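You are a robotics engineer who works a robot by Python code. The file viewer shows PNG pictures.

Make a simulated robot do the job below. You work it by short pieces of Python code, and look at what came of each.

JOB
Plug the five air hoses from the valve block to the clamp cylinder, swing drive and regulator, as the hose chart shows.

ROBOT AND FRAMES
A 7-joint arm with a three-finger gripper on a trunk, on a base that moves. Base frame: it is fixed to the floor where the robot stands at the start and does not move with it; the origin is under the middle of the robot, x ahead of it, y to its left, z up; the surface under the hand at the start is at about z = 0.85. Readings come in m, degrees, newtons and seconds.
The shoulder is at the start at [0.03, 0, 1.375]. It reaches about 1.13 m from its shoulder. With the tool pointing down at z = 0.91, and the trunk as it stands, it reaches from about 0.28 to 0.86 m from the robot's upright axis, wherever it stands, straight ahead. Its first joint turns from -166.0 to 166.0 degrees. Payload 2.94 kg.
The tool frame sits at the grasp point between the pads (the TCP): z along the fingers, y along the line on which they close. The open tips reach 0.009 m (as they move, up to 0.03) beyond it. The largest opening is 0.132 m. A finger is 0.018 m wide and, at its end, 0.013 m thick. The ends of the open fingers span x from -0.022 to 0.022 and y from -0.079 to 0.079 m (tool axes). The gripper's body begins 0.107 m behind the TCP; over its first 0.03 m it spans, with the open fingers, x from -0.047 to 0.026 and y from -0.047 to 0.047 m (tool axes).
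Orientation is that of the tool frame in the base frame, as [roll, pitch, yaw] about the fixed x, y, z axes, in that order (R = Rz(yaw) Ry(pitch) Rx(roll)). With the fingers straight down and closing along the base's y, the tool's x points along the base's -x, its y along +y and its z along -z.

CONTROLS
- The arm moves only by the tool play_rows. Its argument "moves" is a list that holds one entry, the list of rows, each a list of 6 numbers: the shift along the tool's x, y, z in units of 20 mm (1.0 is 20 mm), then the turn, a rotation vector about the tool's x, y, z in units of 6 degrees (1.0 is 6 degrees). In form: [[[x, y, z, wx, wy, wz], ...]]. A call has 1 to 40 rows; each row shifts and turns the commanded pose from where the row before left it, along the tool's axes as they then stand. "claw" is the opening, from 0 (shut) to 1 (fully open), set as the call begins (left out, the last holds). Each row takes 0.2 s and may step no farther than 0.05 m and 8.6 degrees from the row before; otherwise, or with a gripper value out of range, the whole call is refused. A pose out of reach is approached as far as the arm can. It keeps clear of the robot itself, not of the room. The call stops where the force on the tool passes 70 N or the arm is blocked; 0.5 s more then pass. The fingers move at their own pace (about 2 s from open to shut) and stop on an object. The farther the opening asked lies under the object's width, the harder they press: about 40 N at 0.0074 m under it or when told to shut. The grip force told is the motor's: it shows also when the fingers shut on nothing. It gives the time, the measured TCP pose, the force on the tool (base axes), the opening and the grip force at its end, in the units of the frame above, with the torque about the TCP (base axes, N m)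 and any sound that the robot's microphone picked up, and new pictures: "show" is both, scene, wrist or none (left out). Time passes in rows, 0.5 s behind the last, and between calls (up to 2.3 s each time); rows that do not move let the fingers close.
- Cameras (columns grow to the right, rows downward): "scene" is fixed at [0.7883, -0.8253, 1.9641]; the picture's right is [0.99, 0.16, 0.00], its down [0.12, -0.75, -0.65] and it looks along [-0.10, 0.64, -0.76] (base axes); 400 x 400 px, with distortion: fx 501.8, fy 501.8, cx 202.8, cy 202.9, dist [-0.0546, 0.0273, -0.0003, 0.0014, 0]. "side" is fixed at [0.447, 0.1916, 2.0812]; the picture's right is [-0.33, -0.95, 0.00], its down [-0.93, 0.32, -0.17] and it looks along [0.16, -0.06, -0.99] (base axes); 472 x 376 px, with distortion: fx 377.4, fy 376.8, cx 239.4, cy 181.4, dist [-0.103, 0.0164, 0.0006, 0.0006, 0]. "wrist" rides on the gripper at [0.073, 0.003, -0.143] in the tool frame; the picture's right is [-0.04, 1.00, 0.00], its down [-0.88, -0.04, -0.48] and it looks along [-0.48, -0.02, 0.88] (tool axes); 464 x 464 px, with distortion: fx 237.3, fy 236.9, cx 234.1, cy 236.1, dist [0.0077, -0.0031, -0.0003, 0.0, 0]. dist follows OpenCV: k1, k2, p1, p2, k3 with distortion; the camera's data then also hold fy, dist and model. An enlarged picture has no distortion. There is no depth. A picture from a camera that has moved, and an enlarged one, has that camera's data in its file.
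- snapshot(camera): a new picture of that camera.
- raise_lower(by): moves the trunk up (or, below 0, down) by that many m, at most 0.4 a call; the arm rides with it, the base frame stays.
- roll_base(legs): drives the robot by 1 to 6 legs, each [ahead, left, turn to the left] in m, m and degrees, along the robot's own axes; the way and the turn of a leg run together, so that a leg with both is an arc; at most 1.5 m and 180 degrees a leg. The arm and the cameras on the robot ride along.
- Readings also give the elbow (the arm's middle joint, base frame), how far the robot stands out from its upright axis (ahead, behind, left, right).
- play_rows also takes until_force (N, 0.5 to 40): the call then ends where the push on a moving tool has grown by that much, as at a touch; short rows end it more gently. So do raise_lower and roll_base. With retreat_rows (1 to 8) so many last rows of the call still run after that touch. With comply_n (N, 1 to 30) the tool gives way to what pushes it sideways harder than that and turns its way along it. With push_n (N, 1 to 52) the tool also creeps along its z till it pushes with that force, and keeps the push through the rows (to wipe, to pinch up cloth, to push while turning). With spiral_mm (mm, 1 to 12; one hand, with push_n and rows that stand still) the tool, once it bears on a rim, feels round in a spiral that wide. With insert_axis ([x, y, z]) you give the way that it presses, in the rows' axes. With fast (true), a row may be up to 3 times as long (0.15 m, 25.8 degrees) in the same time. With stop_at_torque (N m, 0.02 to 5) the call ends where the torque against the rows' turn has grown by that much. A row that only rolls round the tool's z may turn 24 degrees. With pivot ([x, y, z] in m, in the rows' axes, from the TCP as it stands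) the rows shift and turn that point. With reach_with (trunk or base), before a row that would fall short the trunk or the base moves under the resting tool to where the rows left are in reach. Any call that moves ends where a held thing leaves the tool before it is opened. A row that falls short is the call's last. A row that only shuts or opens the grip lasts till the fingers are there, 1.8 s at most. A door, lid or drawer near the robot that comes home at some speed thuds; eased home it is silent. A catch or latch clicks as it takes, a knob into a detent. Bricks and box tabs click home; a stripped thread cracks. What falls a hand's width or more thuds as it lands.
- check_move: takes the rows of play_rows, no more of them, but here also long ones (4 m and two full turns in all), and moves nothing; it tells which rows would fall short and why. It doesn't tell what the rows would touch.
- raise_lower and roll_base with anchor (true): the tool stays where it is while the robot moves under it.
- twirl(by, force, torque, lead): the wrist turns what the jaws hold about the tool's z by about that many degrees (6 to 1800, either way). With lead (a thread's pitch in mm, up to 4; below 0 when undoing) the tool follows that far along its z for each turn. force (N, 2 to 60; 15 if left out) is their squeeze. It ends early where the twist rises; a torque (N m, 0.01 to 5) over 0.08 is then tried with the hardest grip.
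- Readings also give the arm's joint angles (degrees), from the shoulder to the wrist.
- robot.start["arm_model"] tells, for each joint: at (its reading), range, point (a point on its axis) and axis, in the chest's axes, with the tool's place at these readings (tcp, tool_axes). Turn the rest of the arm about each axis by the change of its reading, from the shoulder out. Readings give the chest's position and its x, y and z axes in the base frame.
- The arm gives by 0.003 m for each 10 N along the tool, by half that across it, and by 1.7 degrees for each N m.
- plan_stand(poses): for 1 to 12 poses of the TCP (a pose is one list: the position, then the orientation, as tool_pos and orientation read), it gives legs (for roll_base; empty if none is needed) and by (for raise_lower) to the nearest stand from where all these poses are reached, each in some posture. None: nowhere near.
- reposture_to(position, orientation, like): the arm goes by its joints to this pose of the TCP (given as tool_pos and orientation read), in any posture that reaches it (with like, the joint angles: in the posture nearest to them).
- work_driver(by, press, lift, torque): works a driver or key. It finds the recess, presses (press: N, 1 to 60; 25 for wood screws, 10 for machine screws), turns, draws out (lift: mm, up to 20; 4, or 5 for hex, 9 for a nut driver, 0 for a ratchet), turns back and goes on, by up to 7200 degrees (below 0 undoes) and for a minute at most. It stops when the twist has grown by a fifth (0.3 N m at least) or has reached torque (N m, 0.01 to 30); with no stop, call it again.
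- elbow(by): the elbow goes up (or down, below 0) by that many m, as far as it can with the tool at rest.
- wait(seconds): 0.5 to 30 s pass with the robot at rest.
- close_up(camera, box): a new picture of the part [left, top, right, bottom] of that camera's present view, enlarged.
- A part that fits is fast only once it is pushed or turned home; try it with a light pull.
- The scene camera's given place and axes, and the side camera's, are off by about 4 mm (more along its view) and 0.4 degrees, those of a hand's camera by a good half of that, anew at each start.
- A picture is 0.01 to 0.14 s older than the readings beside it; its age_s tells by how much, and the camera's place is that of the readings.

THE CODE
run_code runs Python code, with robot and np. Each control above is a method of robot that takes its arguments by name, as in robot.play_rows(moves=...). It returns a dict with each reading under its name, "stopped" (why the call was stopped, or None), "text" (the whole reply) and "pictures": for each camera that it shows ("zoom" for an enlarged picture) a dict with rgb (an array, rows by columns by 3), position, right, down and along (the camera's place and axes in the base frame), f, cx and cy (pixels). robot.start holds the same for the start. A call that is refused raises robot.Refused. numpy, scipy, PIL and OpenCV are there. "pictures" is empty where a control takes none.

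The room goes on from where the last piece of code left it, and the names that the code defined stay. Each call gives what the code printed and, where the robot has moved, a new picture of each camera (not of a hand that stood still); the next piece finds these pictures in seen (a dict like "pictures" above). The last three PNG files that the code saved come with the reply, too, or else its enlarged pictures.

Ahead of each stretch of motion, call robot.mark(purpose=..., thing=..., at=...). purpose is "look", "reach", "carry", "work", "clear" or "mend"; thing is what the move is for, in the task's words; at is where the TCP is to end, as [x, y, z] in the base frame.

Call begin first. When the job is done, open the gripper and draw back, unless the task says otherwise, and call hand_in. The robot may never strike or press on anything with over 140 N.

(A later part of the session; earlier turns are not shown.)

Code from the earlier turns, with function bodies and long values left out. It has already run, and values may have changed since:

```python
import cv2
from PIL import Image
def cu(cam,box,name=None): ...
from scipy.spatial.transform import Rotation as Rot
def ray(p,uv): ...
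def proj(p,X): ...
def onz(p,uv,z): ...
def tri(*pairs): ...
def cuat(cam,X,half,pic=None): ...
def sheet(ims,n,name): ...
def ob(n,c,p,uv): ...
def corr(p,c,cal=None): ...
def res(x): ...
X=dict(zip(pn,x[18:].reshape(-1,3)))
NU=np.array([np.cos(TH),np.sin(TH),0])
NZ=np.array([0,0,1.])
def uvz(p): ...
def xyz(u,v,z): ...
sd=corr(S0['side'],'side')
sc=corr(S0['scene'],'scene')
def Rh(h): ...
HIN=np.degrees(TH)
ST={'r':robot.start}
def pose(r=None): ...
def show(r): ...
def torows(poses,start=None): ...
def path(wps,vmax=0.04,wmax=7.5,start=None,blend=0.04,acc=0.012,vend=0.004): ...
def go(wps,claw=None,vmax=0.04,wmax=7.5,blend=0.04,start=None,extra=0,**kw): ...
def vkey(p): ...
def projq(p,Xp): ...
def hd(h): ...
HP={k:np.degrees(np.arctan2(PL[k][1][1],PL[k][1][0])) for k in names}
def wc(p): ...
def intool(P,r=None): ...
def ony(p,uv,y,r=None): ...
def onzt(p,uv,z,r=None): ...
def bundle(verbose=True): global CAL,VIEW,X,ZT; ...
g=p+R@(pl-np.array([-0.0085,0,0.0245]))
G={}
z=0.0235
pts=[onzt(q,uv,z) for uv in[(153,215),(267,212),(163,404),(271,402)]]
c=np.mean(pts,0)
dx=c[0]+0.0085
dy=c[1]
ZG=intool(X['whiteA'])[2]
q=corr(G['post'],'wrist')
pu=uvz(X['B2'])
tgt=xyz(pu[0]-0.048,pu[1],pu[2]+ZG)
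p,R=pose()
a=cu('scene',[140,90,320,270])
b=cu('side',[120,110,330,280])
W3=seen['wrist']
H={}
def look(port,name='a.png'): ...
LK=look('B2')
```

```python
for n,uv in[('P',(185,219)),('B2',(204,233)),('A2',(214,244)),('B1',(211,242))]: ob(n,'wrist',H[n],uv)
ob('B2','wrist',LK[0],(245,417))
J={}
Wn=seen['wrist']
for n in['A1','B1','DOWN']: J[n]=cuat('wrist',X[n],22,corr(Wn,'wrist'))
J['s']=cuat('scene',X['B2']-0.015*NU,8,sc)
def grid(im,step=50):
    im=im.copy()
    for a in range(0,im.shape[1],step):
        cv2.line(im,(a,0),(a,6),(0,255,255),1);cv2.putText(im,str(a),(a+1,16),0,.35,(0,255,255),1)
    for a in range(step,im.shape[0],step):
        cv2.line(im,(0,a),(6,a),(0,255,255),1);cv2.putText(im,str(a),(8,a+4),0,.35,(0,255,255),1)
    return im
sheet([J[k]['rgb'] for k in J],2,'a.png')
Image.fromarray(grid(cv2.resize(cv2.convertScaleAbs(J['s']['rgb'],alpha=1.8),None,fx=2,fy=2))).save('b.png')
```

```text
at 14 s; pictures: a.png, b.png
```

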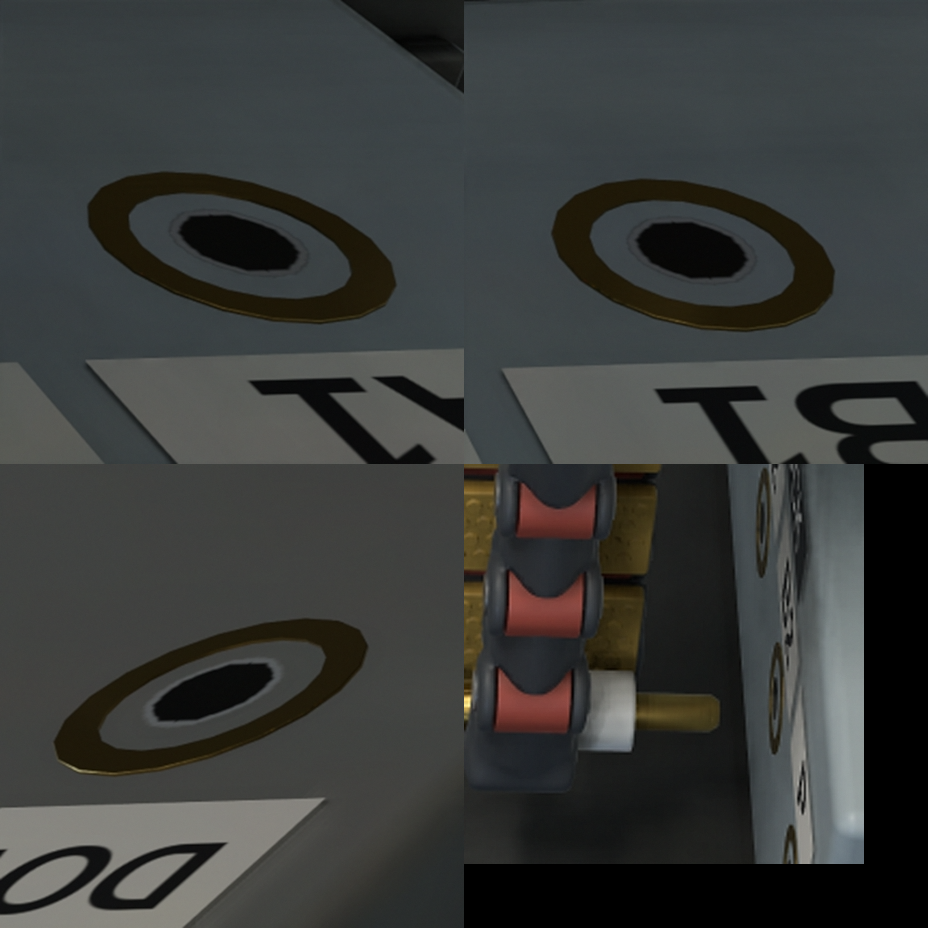

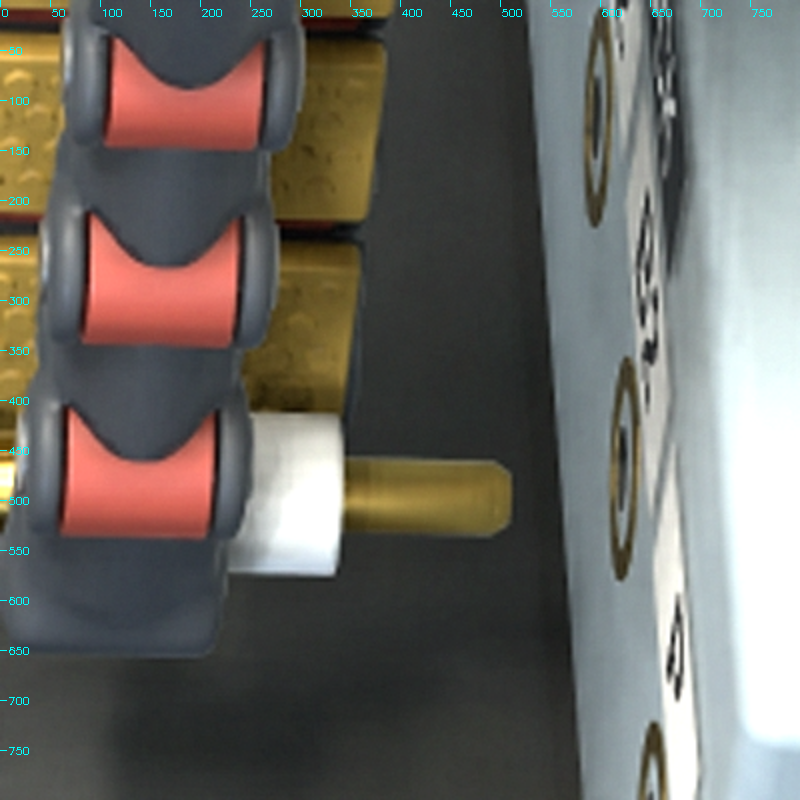

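```python
for n,uv in[('A1',(239,243)),('B1',(228,250)),('DOWN',(213,229))]: ob(n,'wrist',J[n],uv)
bundle(2)
def offs(wp,wtip,wport,sp,stip,sport):
    a=wc(wp);b=corr(sp,'scene')
    T,e1=tri((a,wtip),(b,stip));Pp,e2=tri((a,wport),(b,sport))
    print('tip',uvz(T),e1,'in tool',intool(T),'port',uvz(Pp),e2,'port-tip uvz mm',(uvz(Pp-T)*1000).round(1));return Pp-T
d=offs(LK[0],(232,348),(245,417),J['s'],(256,249.5),(312,234))
print(intool(tri((wc(LK[0]),(225,72)),(corr(LK[1],'scene'),(45,236)))[0]))
print(proj(corr(J['s'],'scene'),np.array([X['B2']-0.03*NU,X['B2']])))
```

```text
cost 38.2013658105581 n 234 max 3.4512984069378767 ztip 0.030137323720658128
scene [-0.004  -0.0014  0.0046] [-0.0212 -0.2773 -0.3017]
side [0.002  0.0002 0.0005] [-0.085  -0.2226  0.0936]
wrist [-0.0029  0.0025 -0.0013] [ 0.1029  0.2453 -0.2554]
SHUT [0.8357 0.447  0.8942]
OPEN [0.836  0.3768 0.8942]
A1 [0.8369 0.2013 0.8941]
B1 [0.8369 0.1558 0.8941]
A2 [0.8372 0.1105 0.894 ]
B2 [0.8374 0.0652 0.894 ]
P [0.8375 0.0203 0.8941]
DOWN [ 0.8375 -0.115   0.8952]
UP [ 0.8377 -0.1648  0.8952]
OUT [ 0.8383 -0.3001  0.8953]
big None scene [-3.4513 -0.5596]
tip [0.8265 0.0636 0.8927] [0.0005, 0.0005] in tool [-0.0378 -0.002   0.0232] port [0.8366 0.0652 0.8957] [0.0005, 0.0005] port-tip uvz mm [10.2  1.6  3. ]
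[ 0.0069 -0.0019  0.0226]
[[150.7557 237.0789]
 [312.9021 241.8444]]
at 14 s; pictures: none, as the robot has not moved
```

```python
def rel(d):
    p,R=pose();return [float(a) for a in R.T@d/0.02]+[0.,0.,0.]
d_=uvz(d);U0=uvz(pose()[0])[0]+d_[0]   # TCP u at which the tip meets the face
robot.mark(purpose='work',thing='white hose plug into B2',at=list(pose()[0]+d+0.016*NU))
rows=[rel(xyz(.002,d_[1]*.6,d_[2]*.6)),rel(xyz(.003,d_[1]*.4,d_[2]*.4))]+[rel(xyz(.003,0,0))]*7
r=show(robot.play_rows(moves=[rows],until_force=8));print('depth',uvz(pose()[0])[0]-U0)
def look(port,name='a.png'):
    a=cu('wrist',[200,200,270,270]);b=cuat('scene',X[port]-0.015*NU,12,sc)
    sheet([grid(cv2.resize(cv2.convertScaleAbs(k['rgb'],alpha=1.6),None,fx=2,fy=2),100) for k in(a,b)],2,name)
    return a,b
LK=look('B2')
```

```text
t 16.7 stopped stopped in row 9: the force on the tool changed by as much as was asked; the commanded pose now lies on the row's line, as far along as the tool got uvz [0.8103 0.0662 0.9188] ori [-179.9, 0.1, -172.7] F(uvz) [0.6 0.9 0. ] M [0.04, -0.05, 0.02] w 0.0148 ff 39.7
    ["joints allow a turn about the tool's z of: [170.0, -170.0]", "stopped in row 9: the force on the tool changed by as much as was asked; the commanded pose now lies on the row's line, as far along as the tool got"]
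depth 0.011472968329878652
at 17 s; pictures: scene, wrist, side, a.png
```

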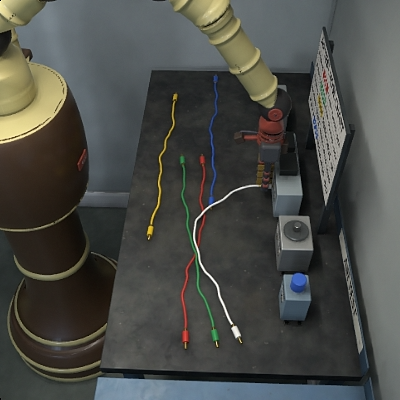

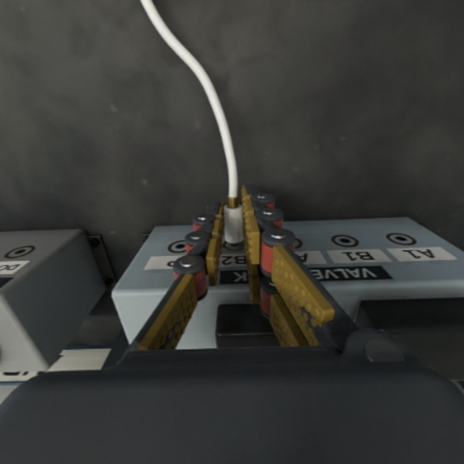

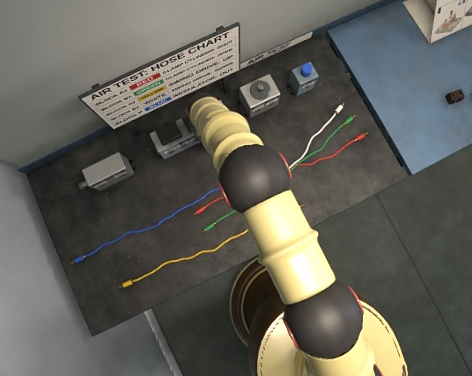

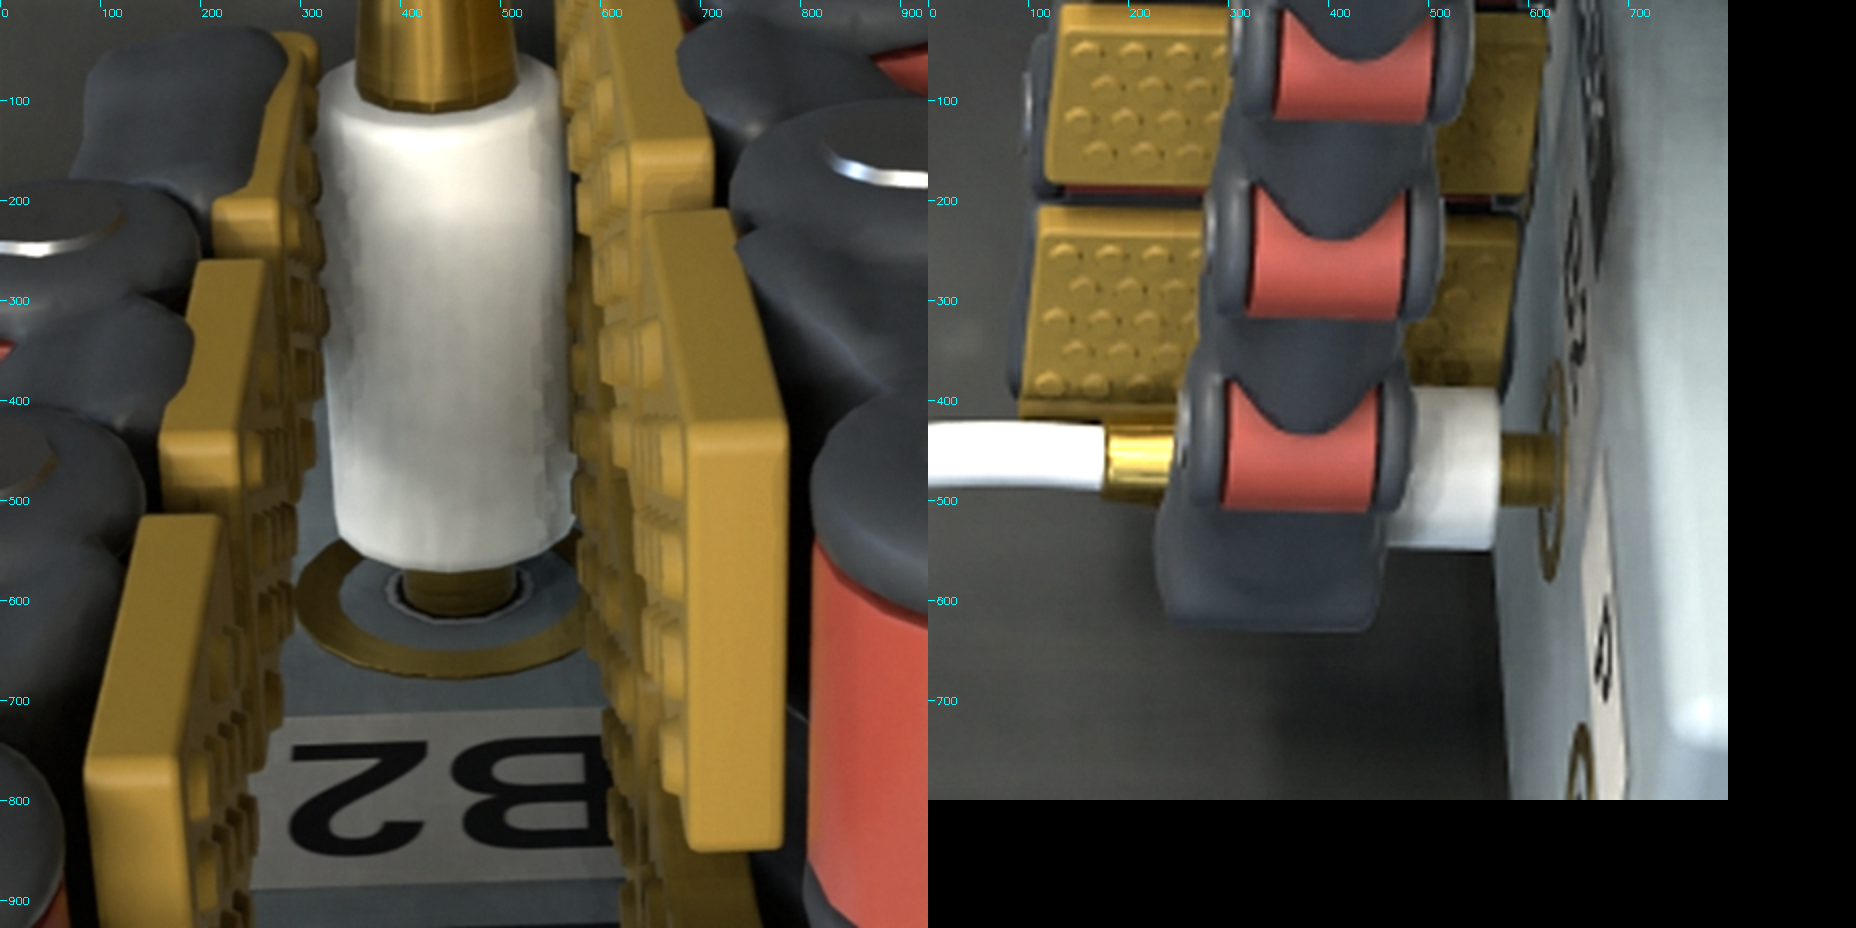

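```python
r=show(robot.play_rows(moves=[[rel(xyz(.002,0,0))]*6],until_force=30));print('depth',uvz(pose()[0])[0]-U0)
LK=look('B2')
```

```text
t 18.4 stopped None uvz [0.8142 0.0669 0.9163] ori [-179.8, -0.7, -172.7] F(uvz) [-15.    1.5   3.9] M [0.12, -0.57, 0.2] w 0.0148 ff 39.5
    ["joints allow a turn about the tool's z of: [170.0, -170.0]"]
depth 0.01539374904495916
at 18 s; pictures: scene, wrist, side, a.png
```

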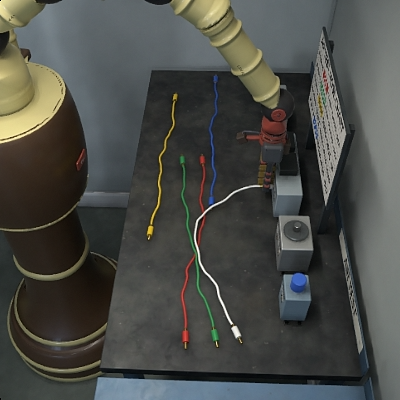

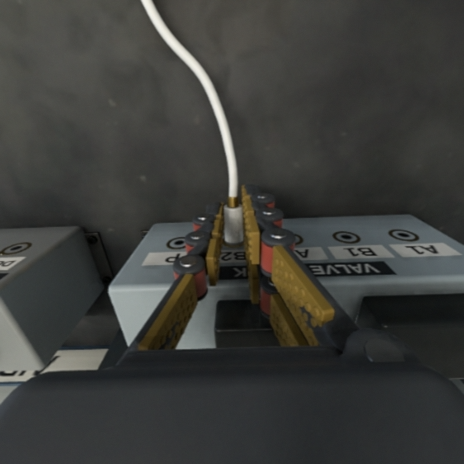

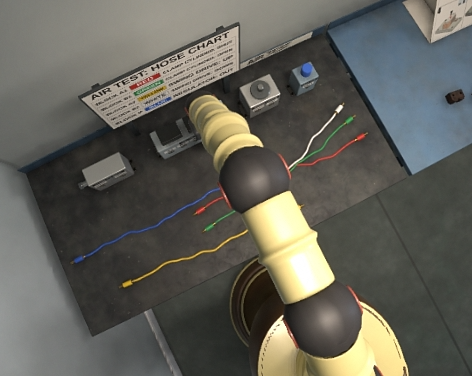

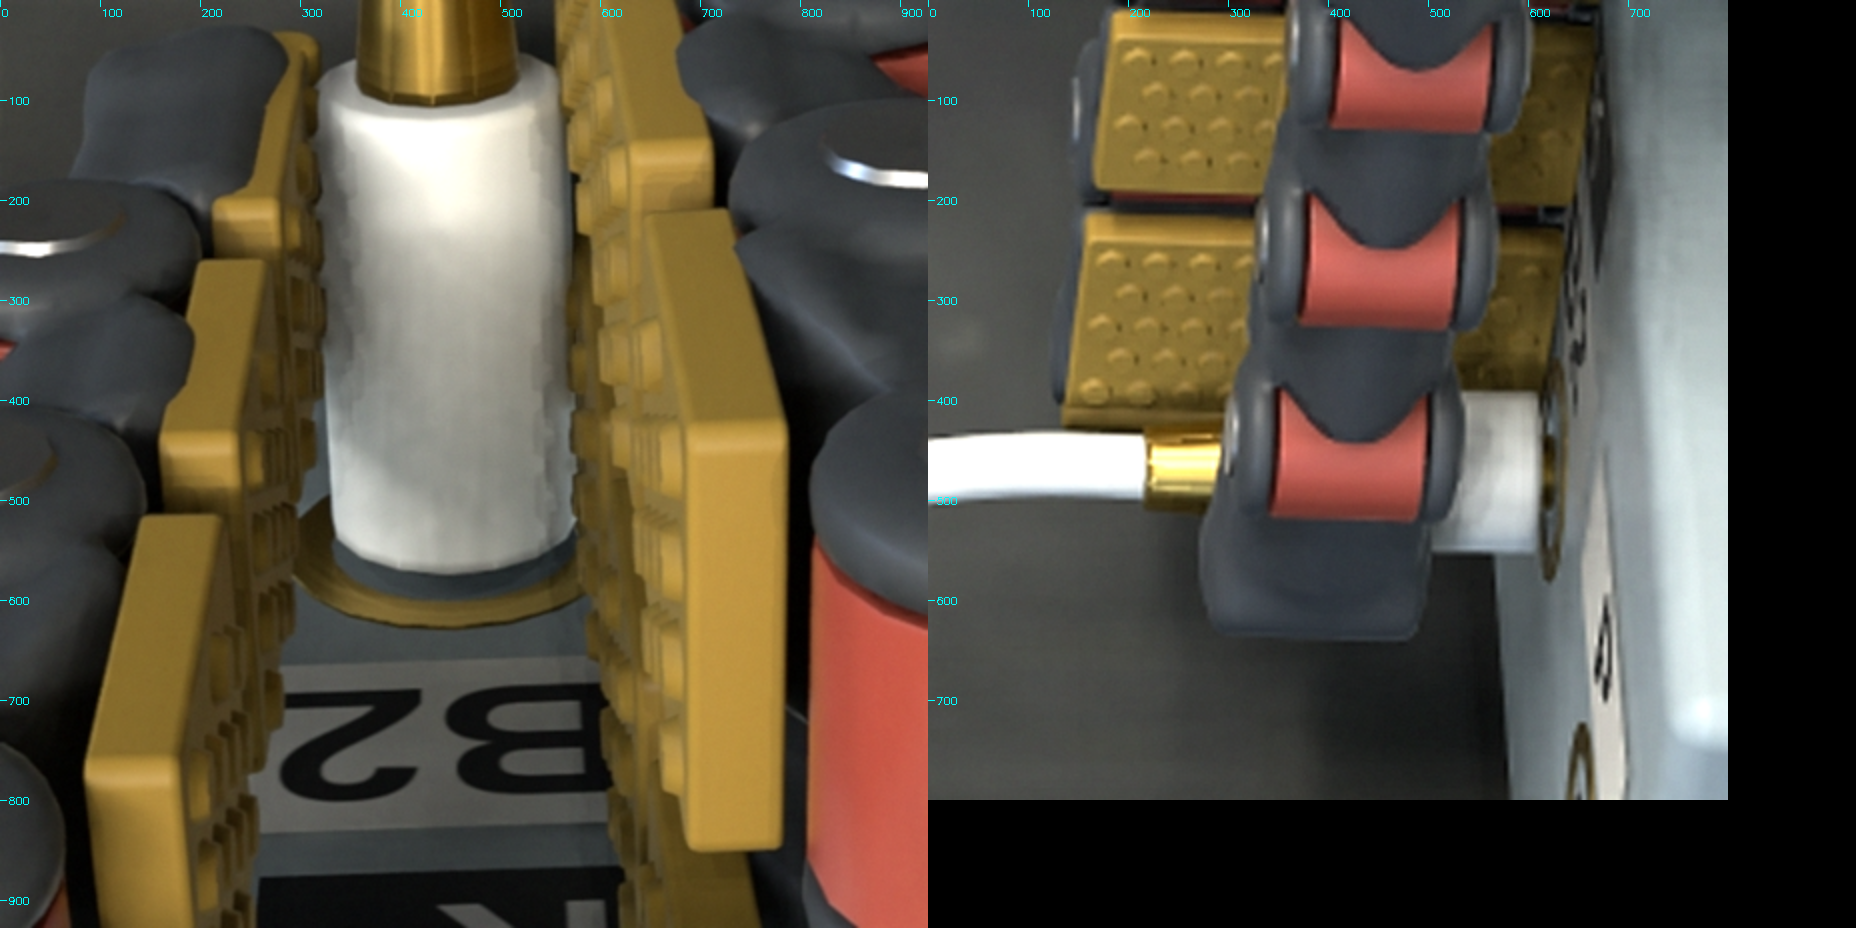

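```python
r=show(robot.play_rows(moves=[[[0,0,0,0,-0.125,0]]*3+[[0]*6]*2],pivot=[-0.022,0,0.023]));print('depth',uvz(pose()[0])[0]-U0)
LK=look('B2')
```

```text
t 19.5 stopped None uvz [0.8141 0.0674 0.9167] ori [179.9, 1.0, -172.7] F(uvz) [-13.5   2.8   2.4] M [0.0, 0.43, 0.15] w 0.0148 ff 40.2
    ['mean force: [-13.1, 0.56, 2.28]', "joints allow a turn about the tool's z of: [170.0, -170.0]", 'heard: snap']
depth 0.015357450155056296
at 20 s; pictures: scene, wrist, side, a.png
```

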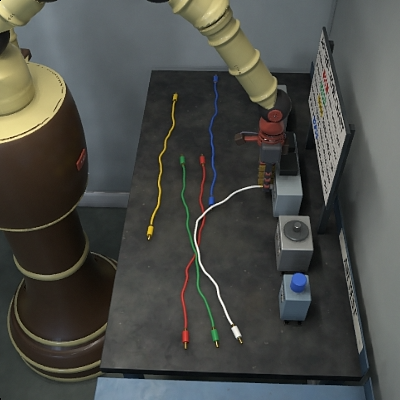

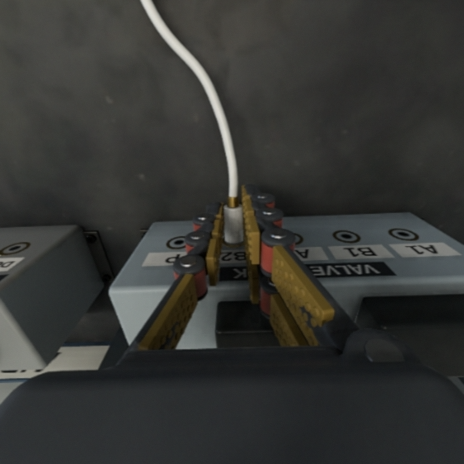

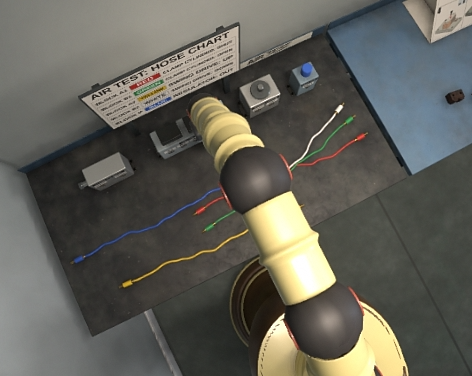

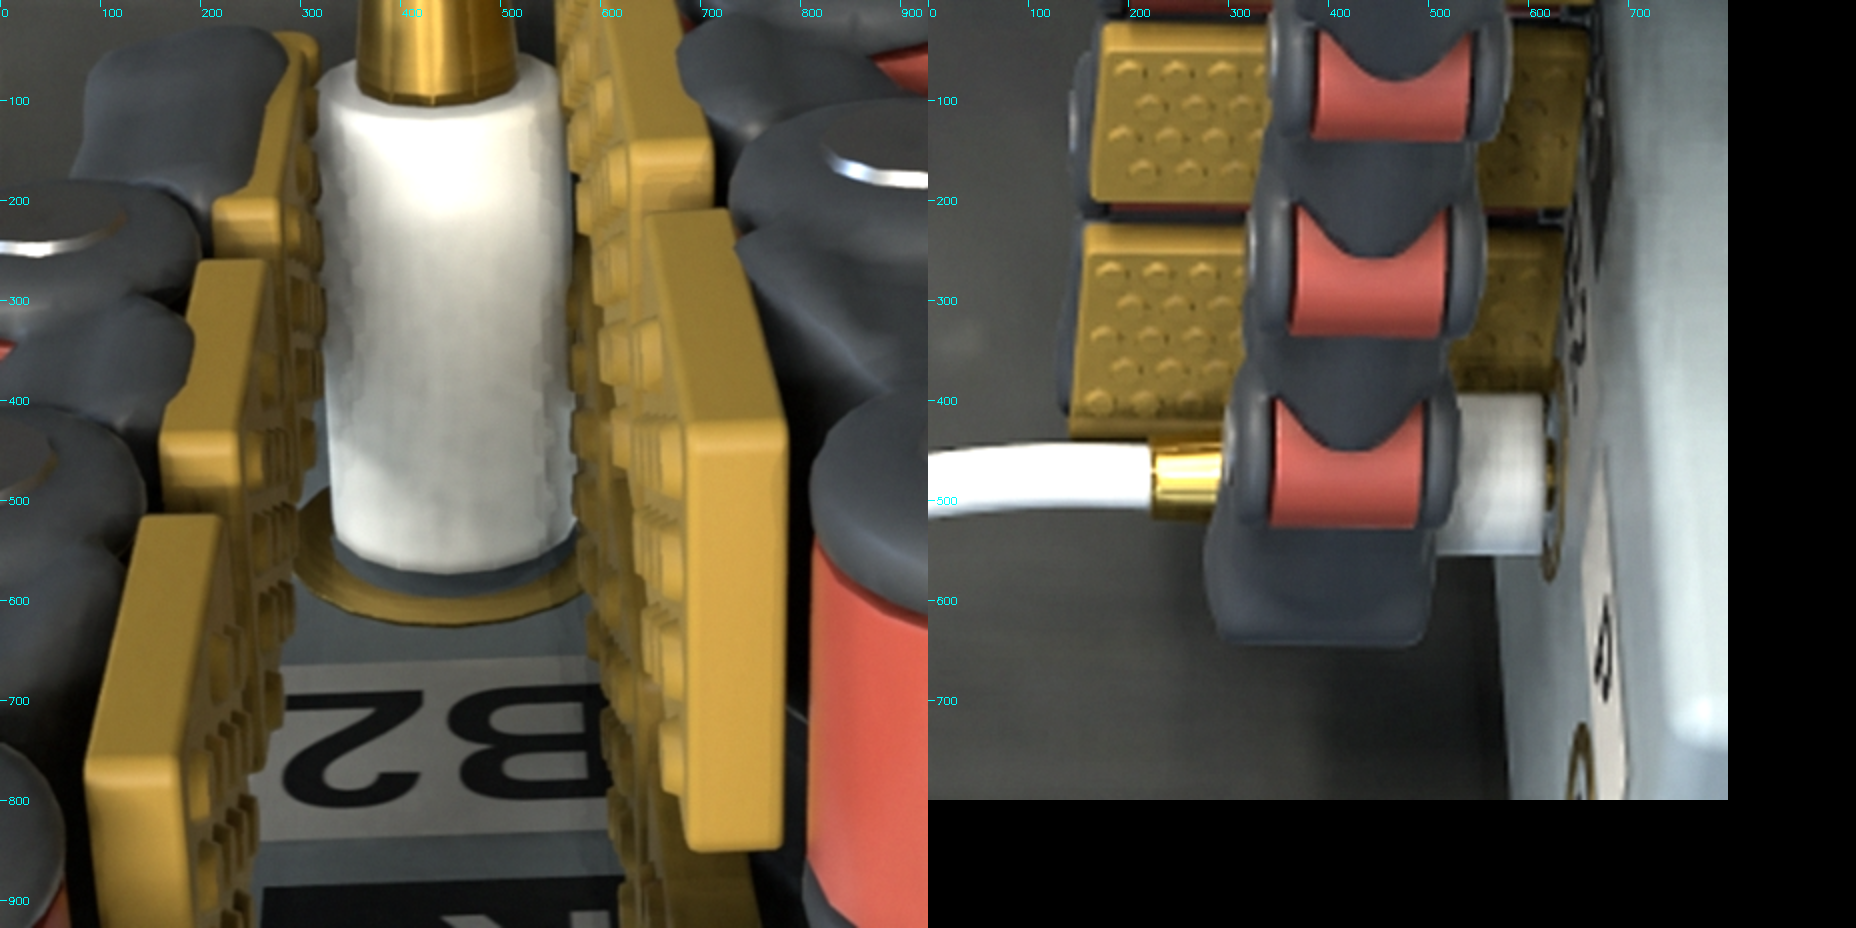

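```python
r=show(robot.play_rows(moves=[[rel(xyz(-.0035,0,0))]*3+[[0]*6]*2]));print('depth',uvz(pose()[0])[0]-U0)
LK=look('B2')
a=cu('scene',[160,140,290,270]);b=cu('scene',[160,240,290,370]);c=cu('side',[270,80,400,183]);sheet([a['rgb'],b['rgb'],c['rgb']],3,'b.png')
```

```text
t 20.6 stopped None uvz [0.8133 0.0664 0.9177] ori [-180.0, 2.2, -172.9] F(uvz) [ 8.3  2.2 -6.5] M [0.03, 0.15, 0.08] w 0.0148 ff 40.1
    ['mean force: [6.23, 2.68, -6.61]', "joints allow a turn about the tool's z of: [170.0, -170.0]"]
depth 0.014524618057699001
at 21 s; pictures: scene, wrist, side, a.png, b.png
```

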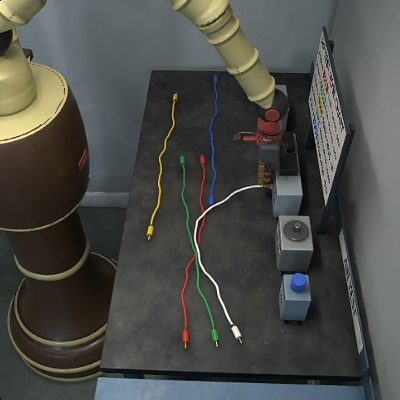

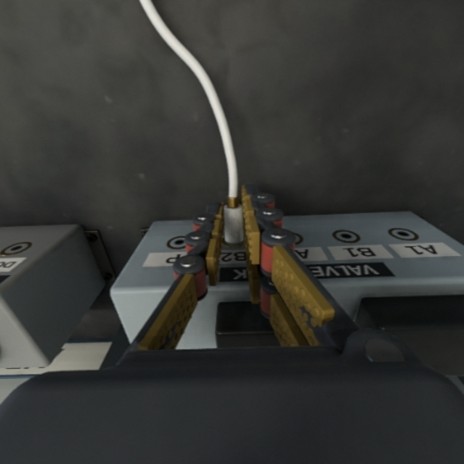

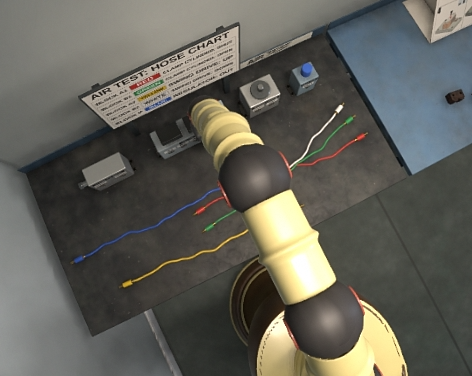

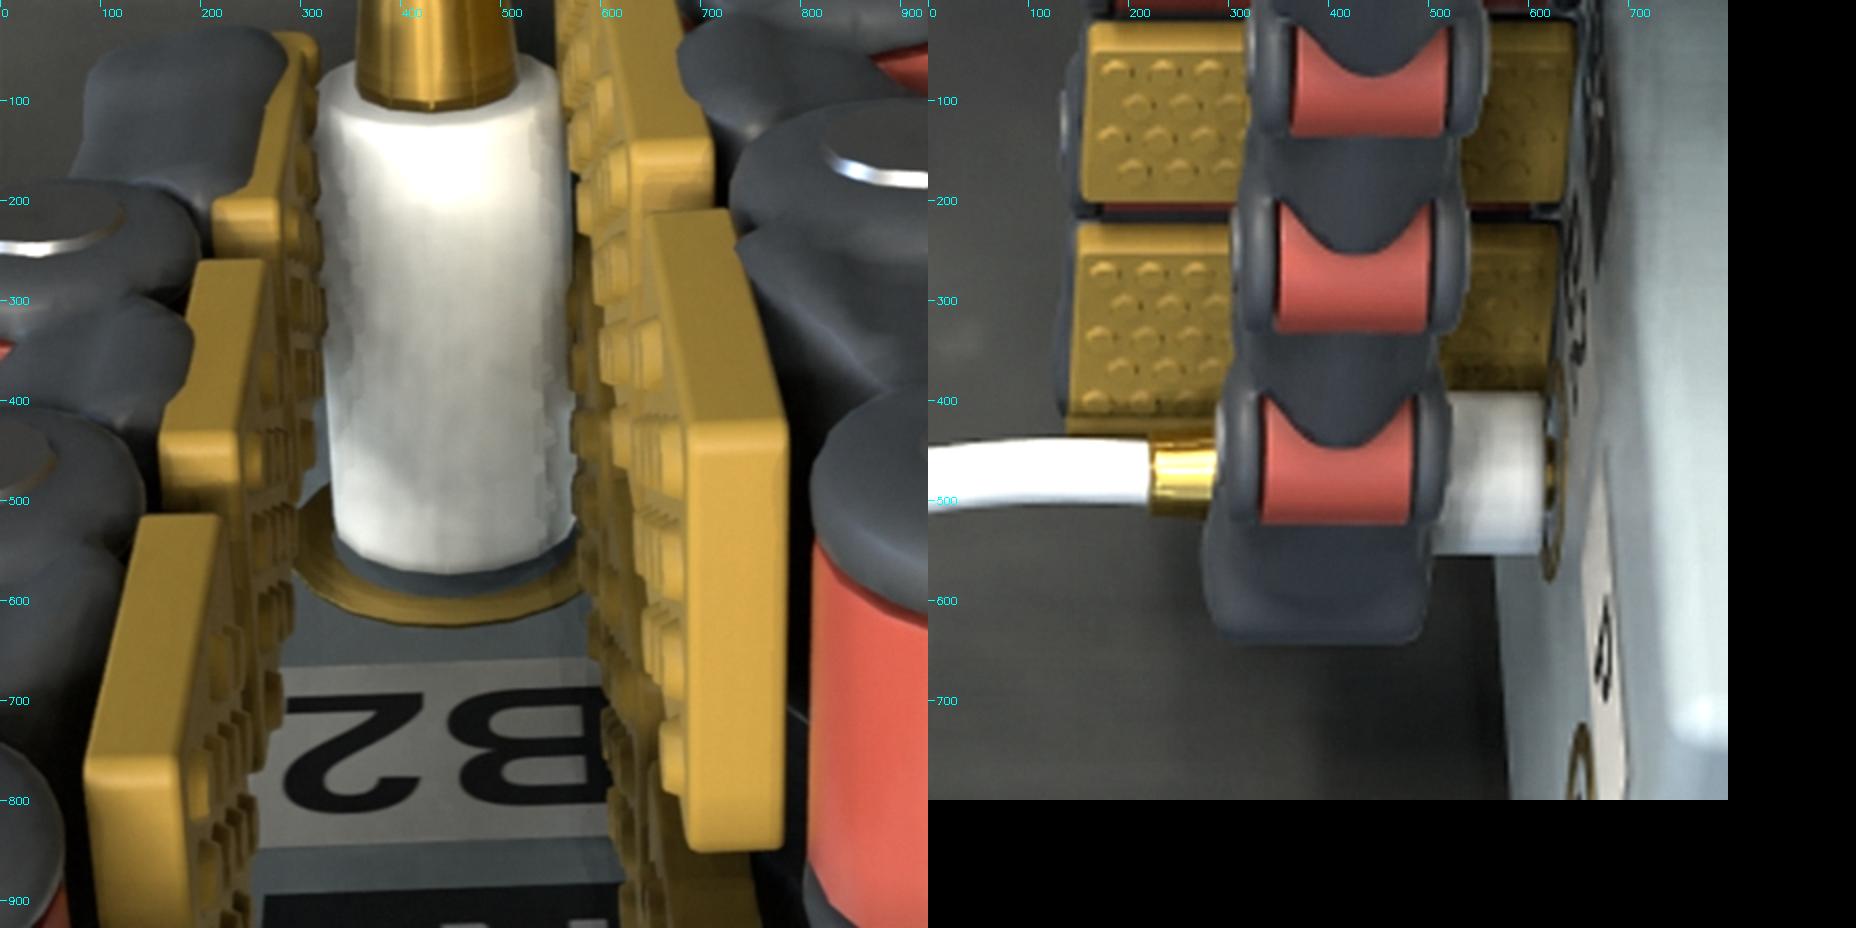

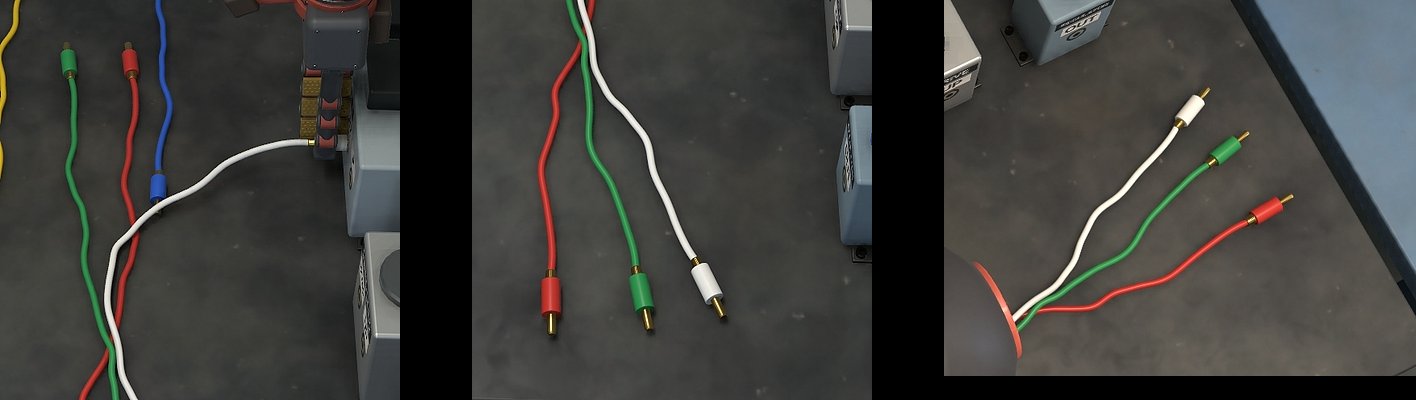

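```python
TILT=2.5
def Rg(h,t=None): return Rh(h)@Rot.from_euler('y',-(TILT if t is None else t),degrees=True).as_matrix()
ZB=0.8575
PT=np.array([-0.0088,0,0.0243])   # plug body centre in the tool frame when held
def grasp_pose(c,h): R=Rg(h);return np.array([c[0],c[1],ZB])-R@PT,R
COL={'red':lambda h,s,v:((h<8)|(h>170))&(s>110)&(v>40),'green':lambda h,s,v:(h>55)&(h<90)&(s>90)&(v>30),'blue':lambda h,s,v:(h>103)&(h<125)&(s>120)&(v>40),
 'yellow':lambda h,s,v:(h>21)&(h<32)&(s>170)&(v>95),'white':lambda h,s,v:(s<45)&(v>105)}
def mask(p,col):
    hsv=cv2.cvtColor(cv2.GaussianBlur(p['rgb'],(3,3),0),cv2.COLOR_RGB2HSV).astype(int);return COL[col](*hsv.transpose(2,0,1)).astype(np.uint8)
ANG=np.linspace(0,2*np.pi,28,endpoint=False)
def cyl(c,a,x0,x1,r):
    e1=np.cross(a,NZ);e1/=np.linalg.norm(e1);e2=np.cross(a,e1);ring=r*(np.outer(np.cos(ANG),e1)+np.outer(np.sin(ANG),e2))
    return np.vstack([c+a*x0+ring,c+a*x1+ring])
def pq(p,Xs):
    d=Xs-p['position'];z=d@p['along'];return np.stack([p['cx']+p['f']*(d@p['right'])/z,p['cy']+p['f']*(d@p['down'])/z],-1)
def hull(p,pts): return cv2.convexHull(pq(p,pts).astype(np.float32))[:,0]
def drawplug(im,p,c,a,s=1):
    for x0,x1,r_ in[(-.0138,.0138,.0074),(.0138,.0298,.0034),(-.0222,-.0138,.0045)]:
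        cv2.polylines(im,[np.round(((hull(p,cyl(c,a,x0,x1,r_))+.5)*s-.5)*16).astype(np.int32)],True,(255,0,255),1,cv2.LINE_AA,4)
from scipy.optimize import minimize
def fitplug(p,col,c0,h0,z=None):
    z=ZB if z is None else z
    m=mask(p,col);k=max(3,int(p['f']*0.0085/np.linalg.norm(c0-p['position']))|1)
    m=cv2.morphologyEx(m,cv2.MORPH_CLOSE,np.ones((5,5),np.uint8))
    op=cv2.morphologyEx(m,cv2.MORPH_OPEN,cv2.getStructuringElement(cv2.MORPH_ELLIPSE,(k,k)))
    n,lab,st,ce=cv2.connectedComponentsWithStats(op);uv=pq(p,c0)
    i=1+np.argmin(np.linalg.norm(ce[1:]-uv,axis=1));c1=onz(p,ce[i],z)
    w=cv2.GaussianBlur(m.astype(np.float32),(0,0),1.0)-.5
    def cost(x):
        c=np.array([c1[0]+x[0]/1000,c1[1]+x[1]/1000,z]);im=np.zeros(m.shape,np.uint8)
        cv2.fillConvexPoly(im,np.round(hull(p,cyl(c,hd(h0+x[2]),-.0137,.0137,.0073))*16).astype(np.int32),255,cv2.LINE_AA,4)
        return -(im*w).sum()/255
    best=min((minimize(cost,[0,0,d0],method='Nelder-Mead',options={'initial_simplex':np.array([[0,0,d0],[1.5,0,d0],[0,1.5,d0],[0,0,d0+6]]),'xatol':.03,'fatol':.5}) for d0 in(-12,0,12)),key=lambda s:s.fun);x=best.x
    c=np.array([c1[0]+x[0]/1000,c1[1]+x[1]/1000,z]);h=h0+x[2]
    im=cv2.convertScaleAbs(p['rgb'],alpha=1.3);drawplug(im,p,c,hd(h));return c,h,im
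def seeplug(col,c0,h0,half=48,name='a.png',z=None):
    Wn=corr(robot.snapshot(camera='wrist')['pictures']['wrist'],'wrist')
    p=corr(cuat('wrist',c0,half,Wn),'wrist');c,h,im=fitplug(p,col,c0,h0,z)
    print(col,'plug uvz',uvz(c),'h',round(h,1),'in tool',intool(c),'moved',(uvz(c-c0)*1000).round(1))
    Image.fromarray(cv2.resize(im,None,fx=1.5,fy=1.5)).save(name);return c,h
def release(thing):
    robot.mark(purpose='clear',thing=thing,at=list(pose()[0]+xyz(-.012,0,.04)))
    return show(robot.play_rows(moves=[[[0]*6]],claw=0.23))
release('white hose plug in B2')
g,R=grasp_pose(X['blueB'],HP['blueB'])
robot.mark(purpose='reach',thing='blue hose, right plug',at=list(g))
p,_=pose()
r=go([(p+xyz(-.015,0,.045),Rg(HIN)),(g+xyz(.03,.005,.08),Rg(-65)),(g+[0,0,.045],R)],vmax=0.035,blend=0.025)
c,h=seeplug('blue',X['blueB'],HP['blueB'],60)
b=cuat('scene',X['blueB'],30,sc);Image.fromarray(b['rgb']).save('b.png')
```

```text
t 22.4 stopped None uvz [0.8134 0.0664 0.9175] ori [-179.9, 2.0, -172.8] F(uvz) [-0.1  0.3  0.1] M [0.03, -0.01, 0.02] w 0.0304 ff 0.1
    ['mean force: [-0.38, 0.11, 0.23]', "joints allow a turn about the tool's z of: [170.0, -170.0]"]
t 26.1 stopped None uvz [0.6584 0.042  0.9257] ori [179.5, 2.5, 96.2] F(uvz) [0.3 0.2 0.3] M [-0.01, -0.03, -0.04] w 0.0304 ff 0.0
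    ["joints allow a turn about the tool's z of: [70.0, -270.0]"]
blue plug uvz [0.6572 0.0307 0.8575] h -82.9 in tool [-0.0083 -0.0016  0.0686] moved [-3.3 -1.5 -0.8]
at 26 s; pictures: scene, wrist, side, a.png, b.png
```

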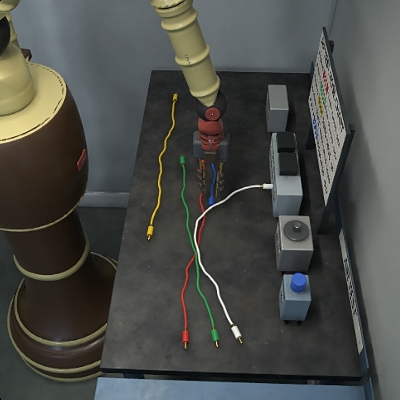

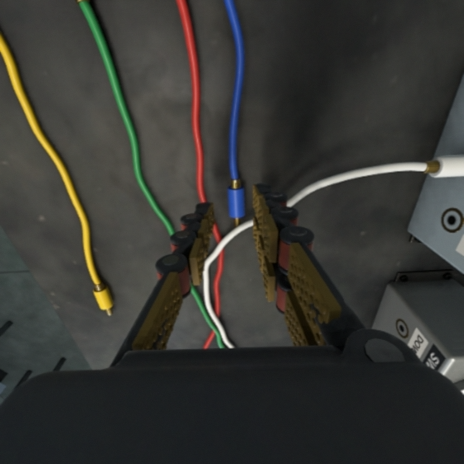

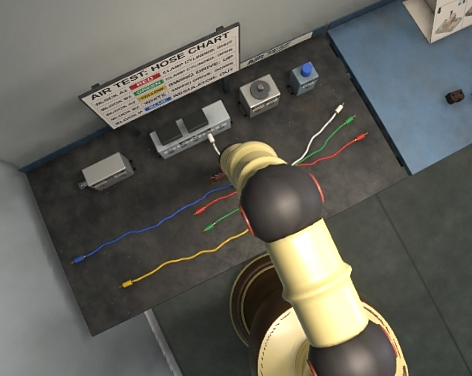

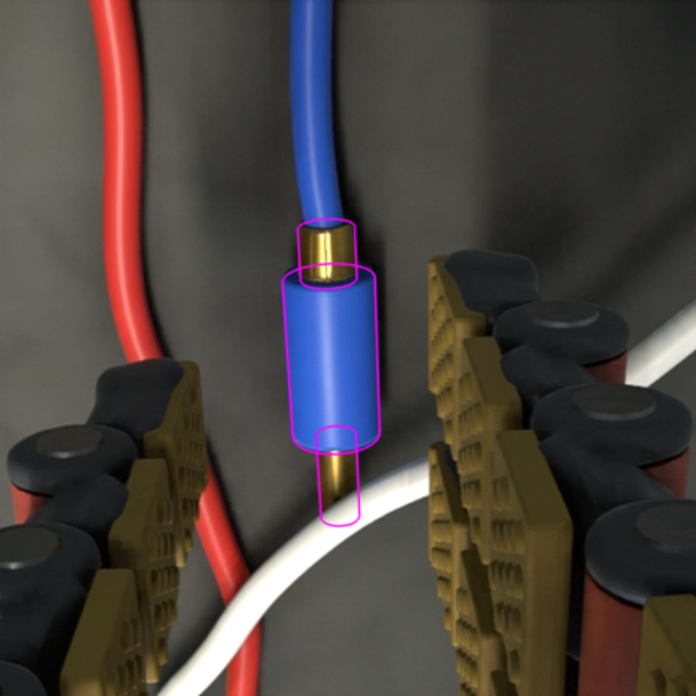

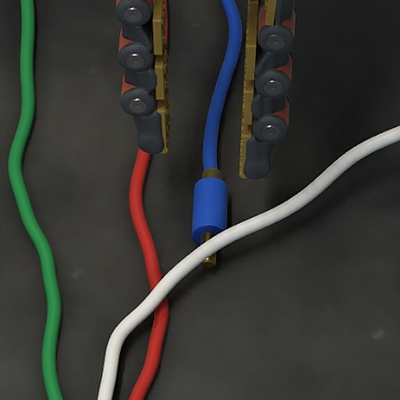

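```python
Wn=corr(seen['wrist'],'wrist');pw=corr(cuat('wrist',X['blueB'],60,Wn),'wrist');ps=corr(b,'scene')
g,R=grasp_pose(c,h)
curve=np.array([(120,345),(150,305),(180,272),(207,247),(230,234),(260,222),(285,208),(315,187),(345,160),(375,143),(399,135)],float)
t=np.linspace(0,len(curve)-1,200);cv=np.stack([np.interp(t,range(len(curve)),curve[:,i]) for i in(0,1)],1)
for uv in[(250,600),(300,540),(345,505),(425,475),(630,370),(690,325)]:
    best=min((tri((pw,np.array(uv)/1.5),(ps,q)) for q in cv),key=lambda a:a[1][0]);print('white',R.T@(best[0]-g),best[0][2].round(4))
for uv in[(122,200),(125,290),(143,355),(213,520),(235,575)]: print('red',R.T@(onz(pw,np.array(uv)/1.5,0.853)-g))
```

```text
white [-0.0554 -0.017   0.0265] 0.8573
white [-0.0422 -0.0072  0.024 ] 0.8592
white [-0.034   0.0011  0.0206] 0.8623
white [-0.0268  0.0145  0.0157] 0.8668
white [-0.0075  0.0461  0.0091] 0.8726
white [0.     0.054  0.0071] 0.8743
red [ 0.0182 -0.032   0.0276]
red [ 0.0034 -0.0333  0.0283]
red [-0.0081 -0.0317  0.0288]
red [-0.0405 -0.0228  0.0302]
red [-0.0523 -0.0198  0.0307]
at 26 s; pictures: 126_zoom.png
```

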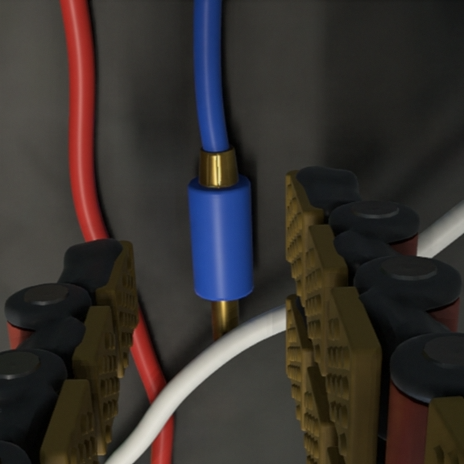

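```python
robot.mark(purpose='reach',thing='blue hose, right plug',at=list(g))
r=go([(g-0.011*hd(h)+[0,0,.018],R),(g-0.009*hd(h)+[0,0,.003],R),(g+[0,0,.0005],R)],vmax=0.015,blend=0.004,claw=0.2)
c,h=seeplug('blue',c,h,45)
b=cuat('scene',X['blueB'],20,sc);Image.fromarray(b['rgb']).save('b.png')
```

```text
t 27.3 stopped None uvz [0.6569 0.0405 0.881 ] ori [180.0, 2.4, 97.0] F(uvz) [0.4 0.3 1. ] M [0.02, 0.04, 0.02] w 0.0265 ff 0.1
    ["joints allow a turn about the tool's z of: [70.0, -270.0]"]
blue plug uvz [0.656  0.0321 0.8575] h -82.8 in tool [-0.0074 -0.0009  0.0238] moved [-1.2  1.4  0. ]
at 27 s; pictures: scene, wrist, side, a.png, b.png
```

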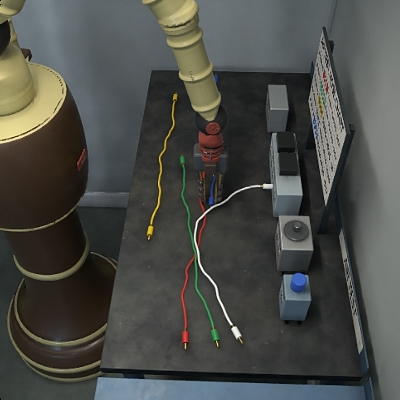

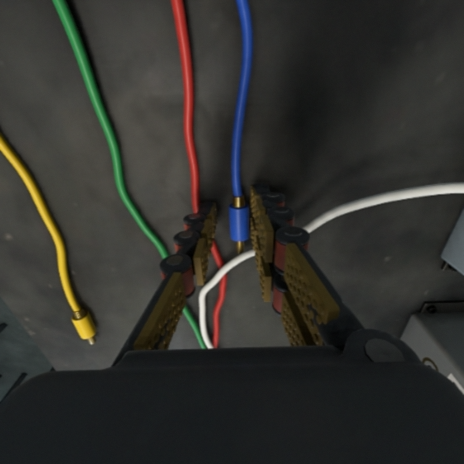

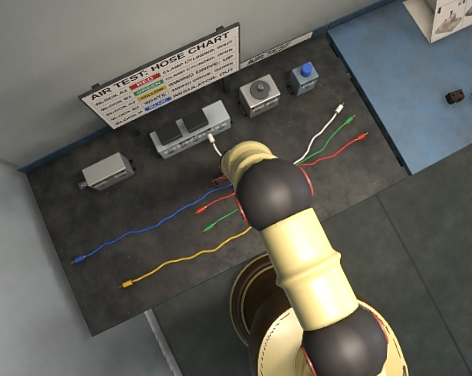

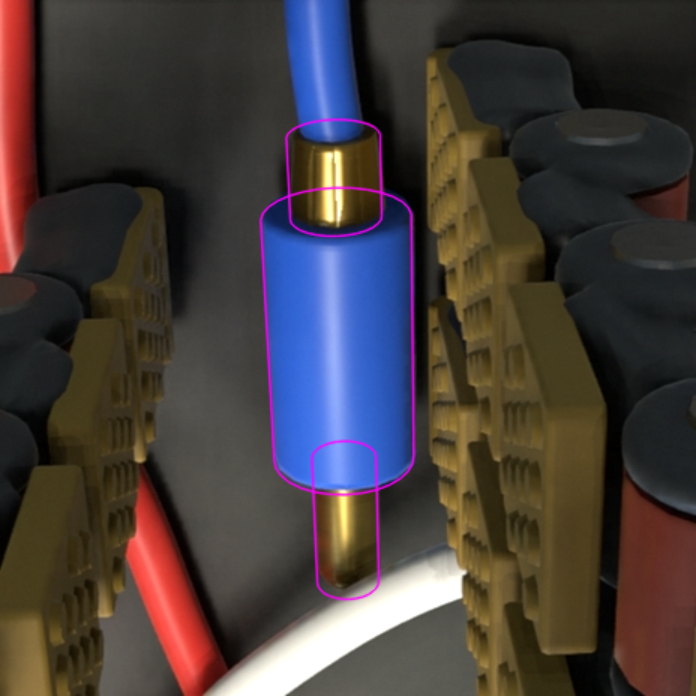

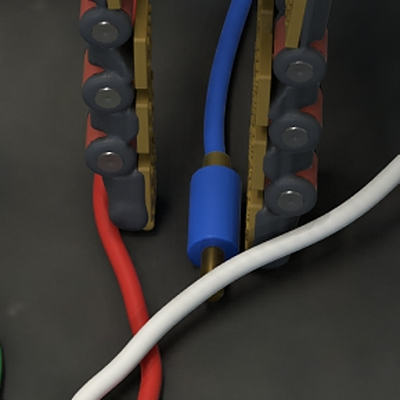

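```python
Wn=corr(seen['wrist'],'wrist');pw=corr(cuat('wrist',c,45,Wn),'wrist')
print([onzt(pw,np.array(uv)/1.5,0.03) for uv in[(162,190),(174,325),(428,55),(428,200),(430,430)]])
r=show(robot.play_rows(moves=[[[.0013/.02,.0015/.02,-.0006/.02,0,0,0]]+[[0]*6]*3],claw=0.0))
def held(col,name='a.png'):
    p,R=pose();c0=p+R@PT;h0=np.degrees(np.arctan2(-R[1,0],-R[0,0]))
    c,h=seeplug(col,c0,h0,45,name);HELD['c']=intool(c);HELD['a']=R.T@hd(h);print('yaw in hand',round(h-h0,1));return c,h
HELD={}
held('blue')
```

```text
[array([ 0.0081, -0.0199,  0.03  ]), array([-0.0068, -0.0198,  0.03  ]), array([0.0211, 0.0071, 0.03  ]), array([0.0061, 0.007 , 0.03  ]), array([-0.0203,  0.007 ,  0.03  ])]
t 28.2 stopped None uvz [0.6577 0.0425 0.8825] ori [-180.0, 2.6, 97.0] F(uvz) [-0.3 -0.5 -0.3] M [-0.01, -0.02, 0.04] w 0.0148 ff 15.8
    ['mean force: [-0.26, -0.35, 0.0]', "joints allow a turn about the tool's z of: [70.0, -270.0]"]
blue plug uvz [0.6539 0.0321 0.8575] h -83.2 in tool [-0.0093 -0.0037  0.0254] moved [-3.7 -0.5 -1.1]
yaw in hand -0.2
at 28 s; pictures: scene, wrist, side, a.png
```

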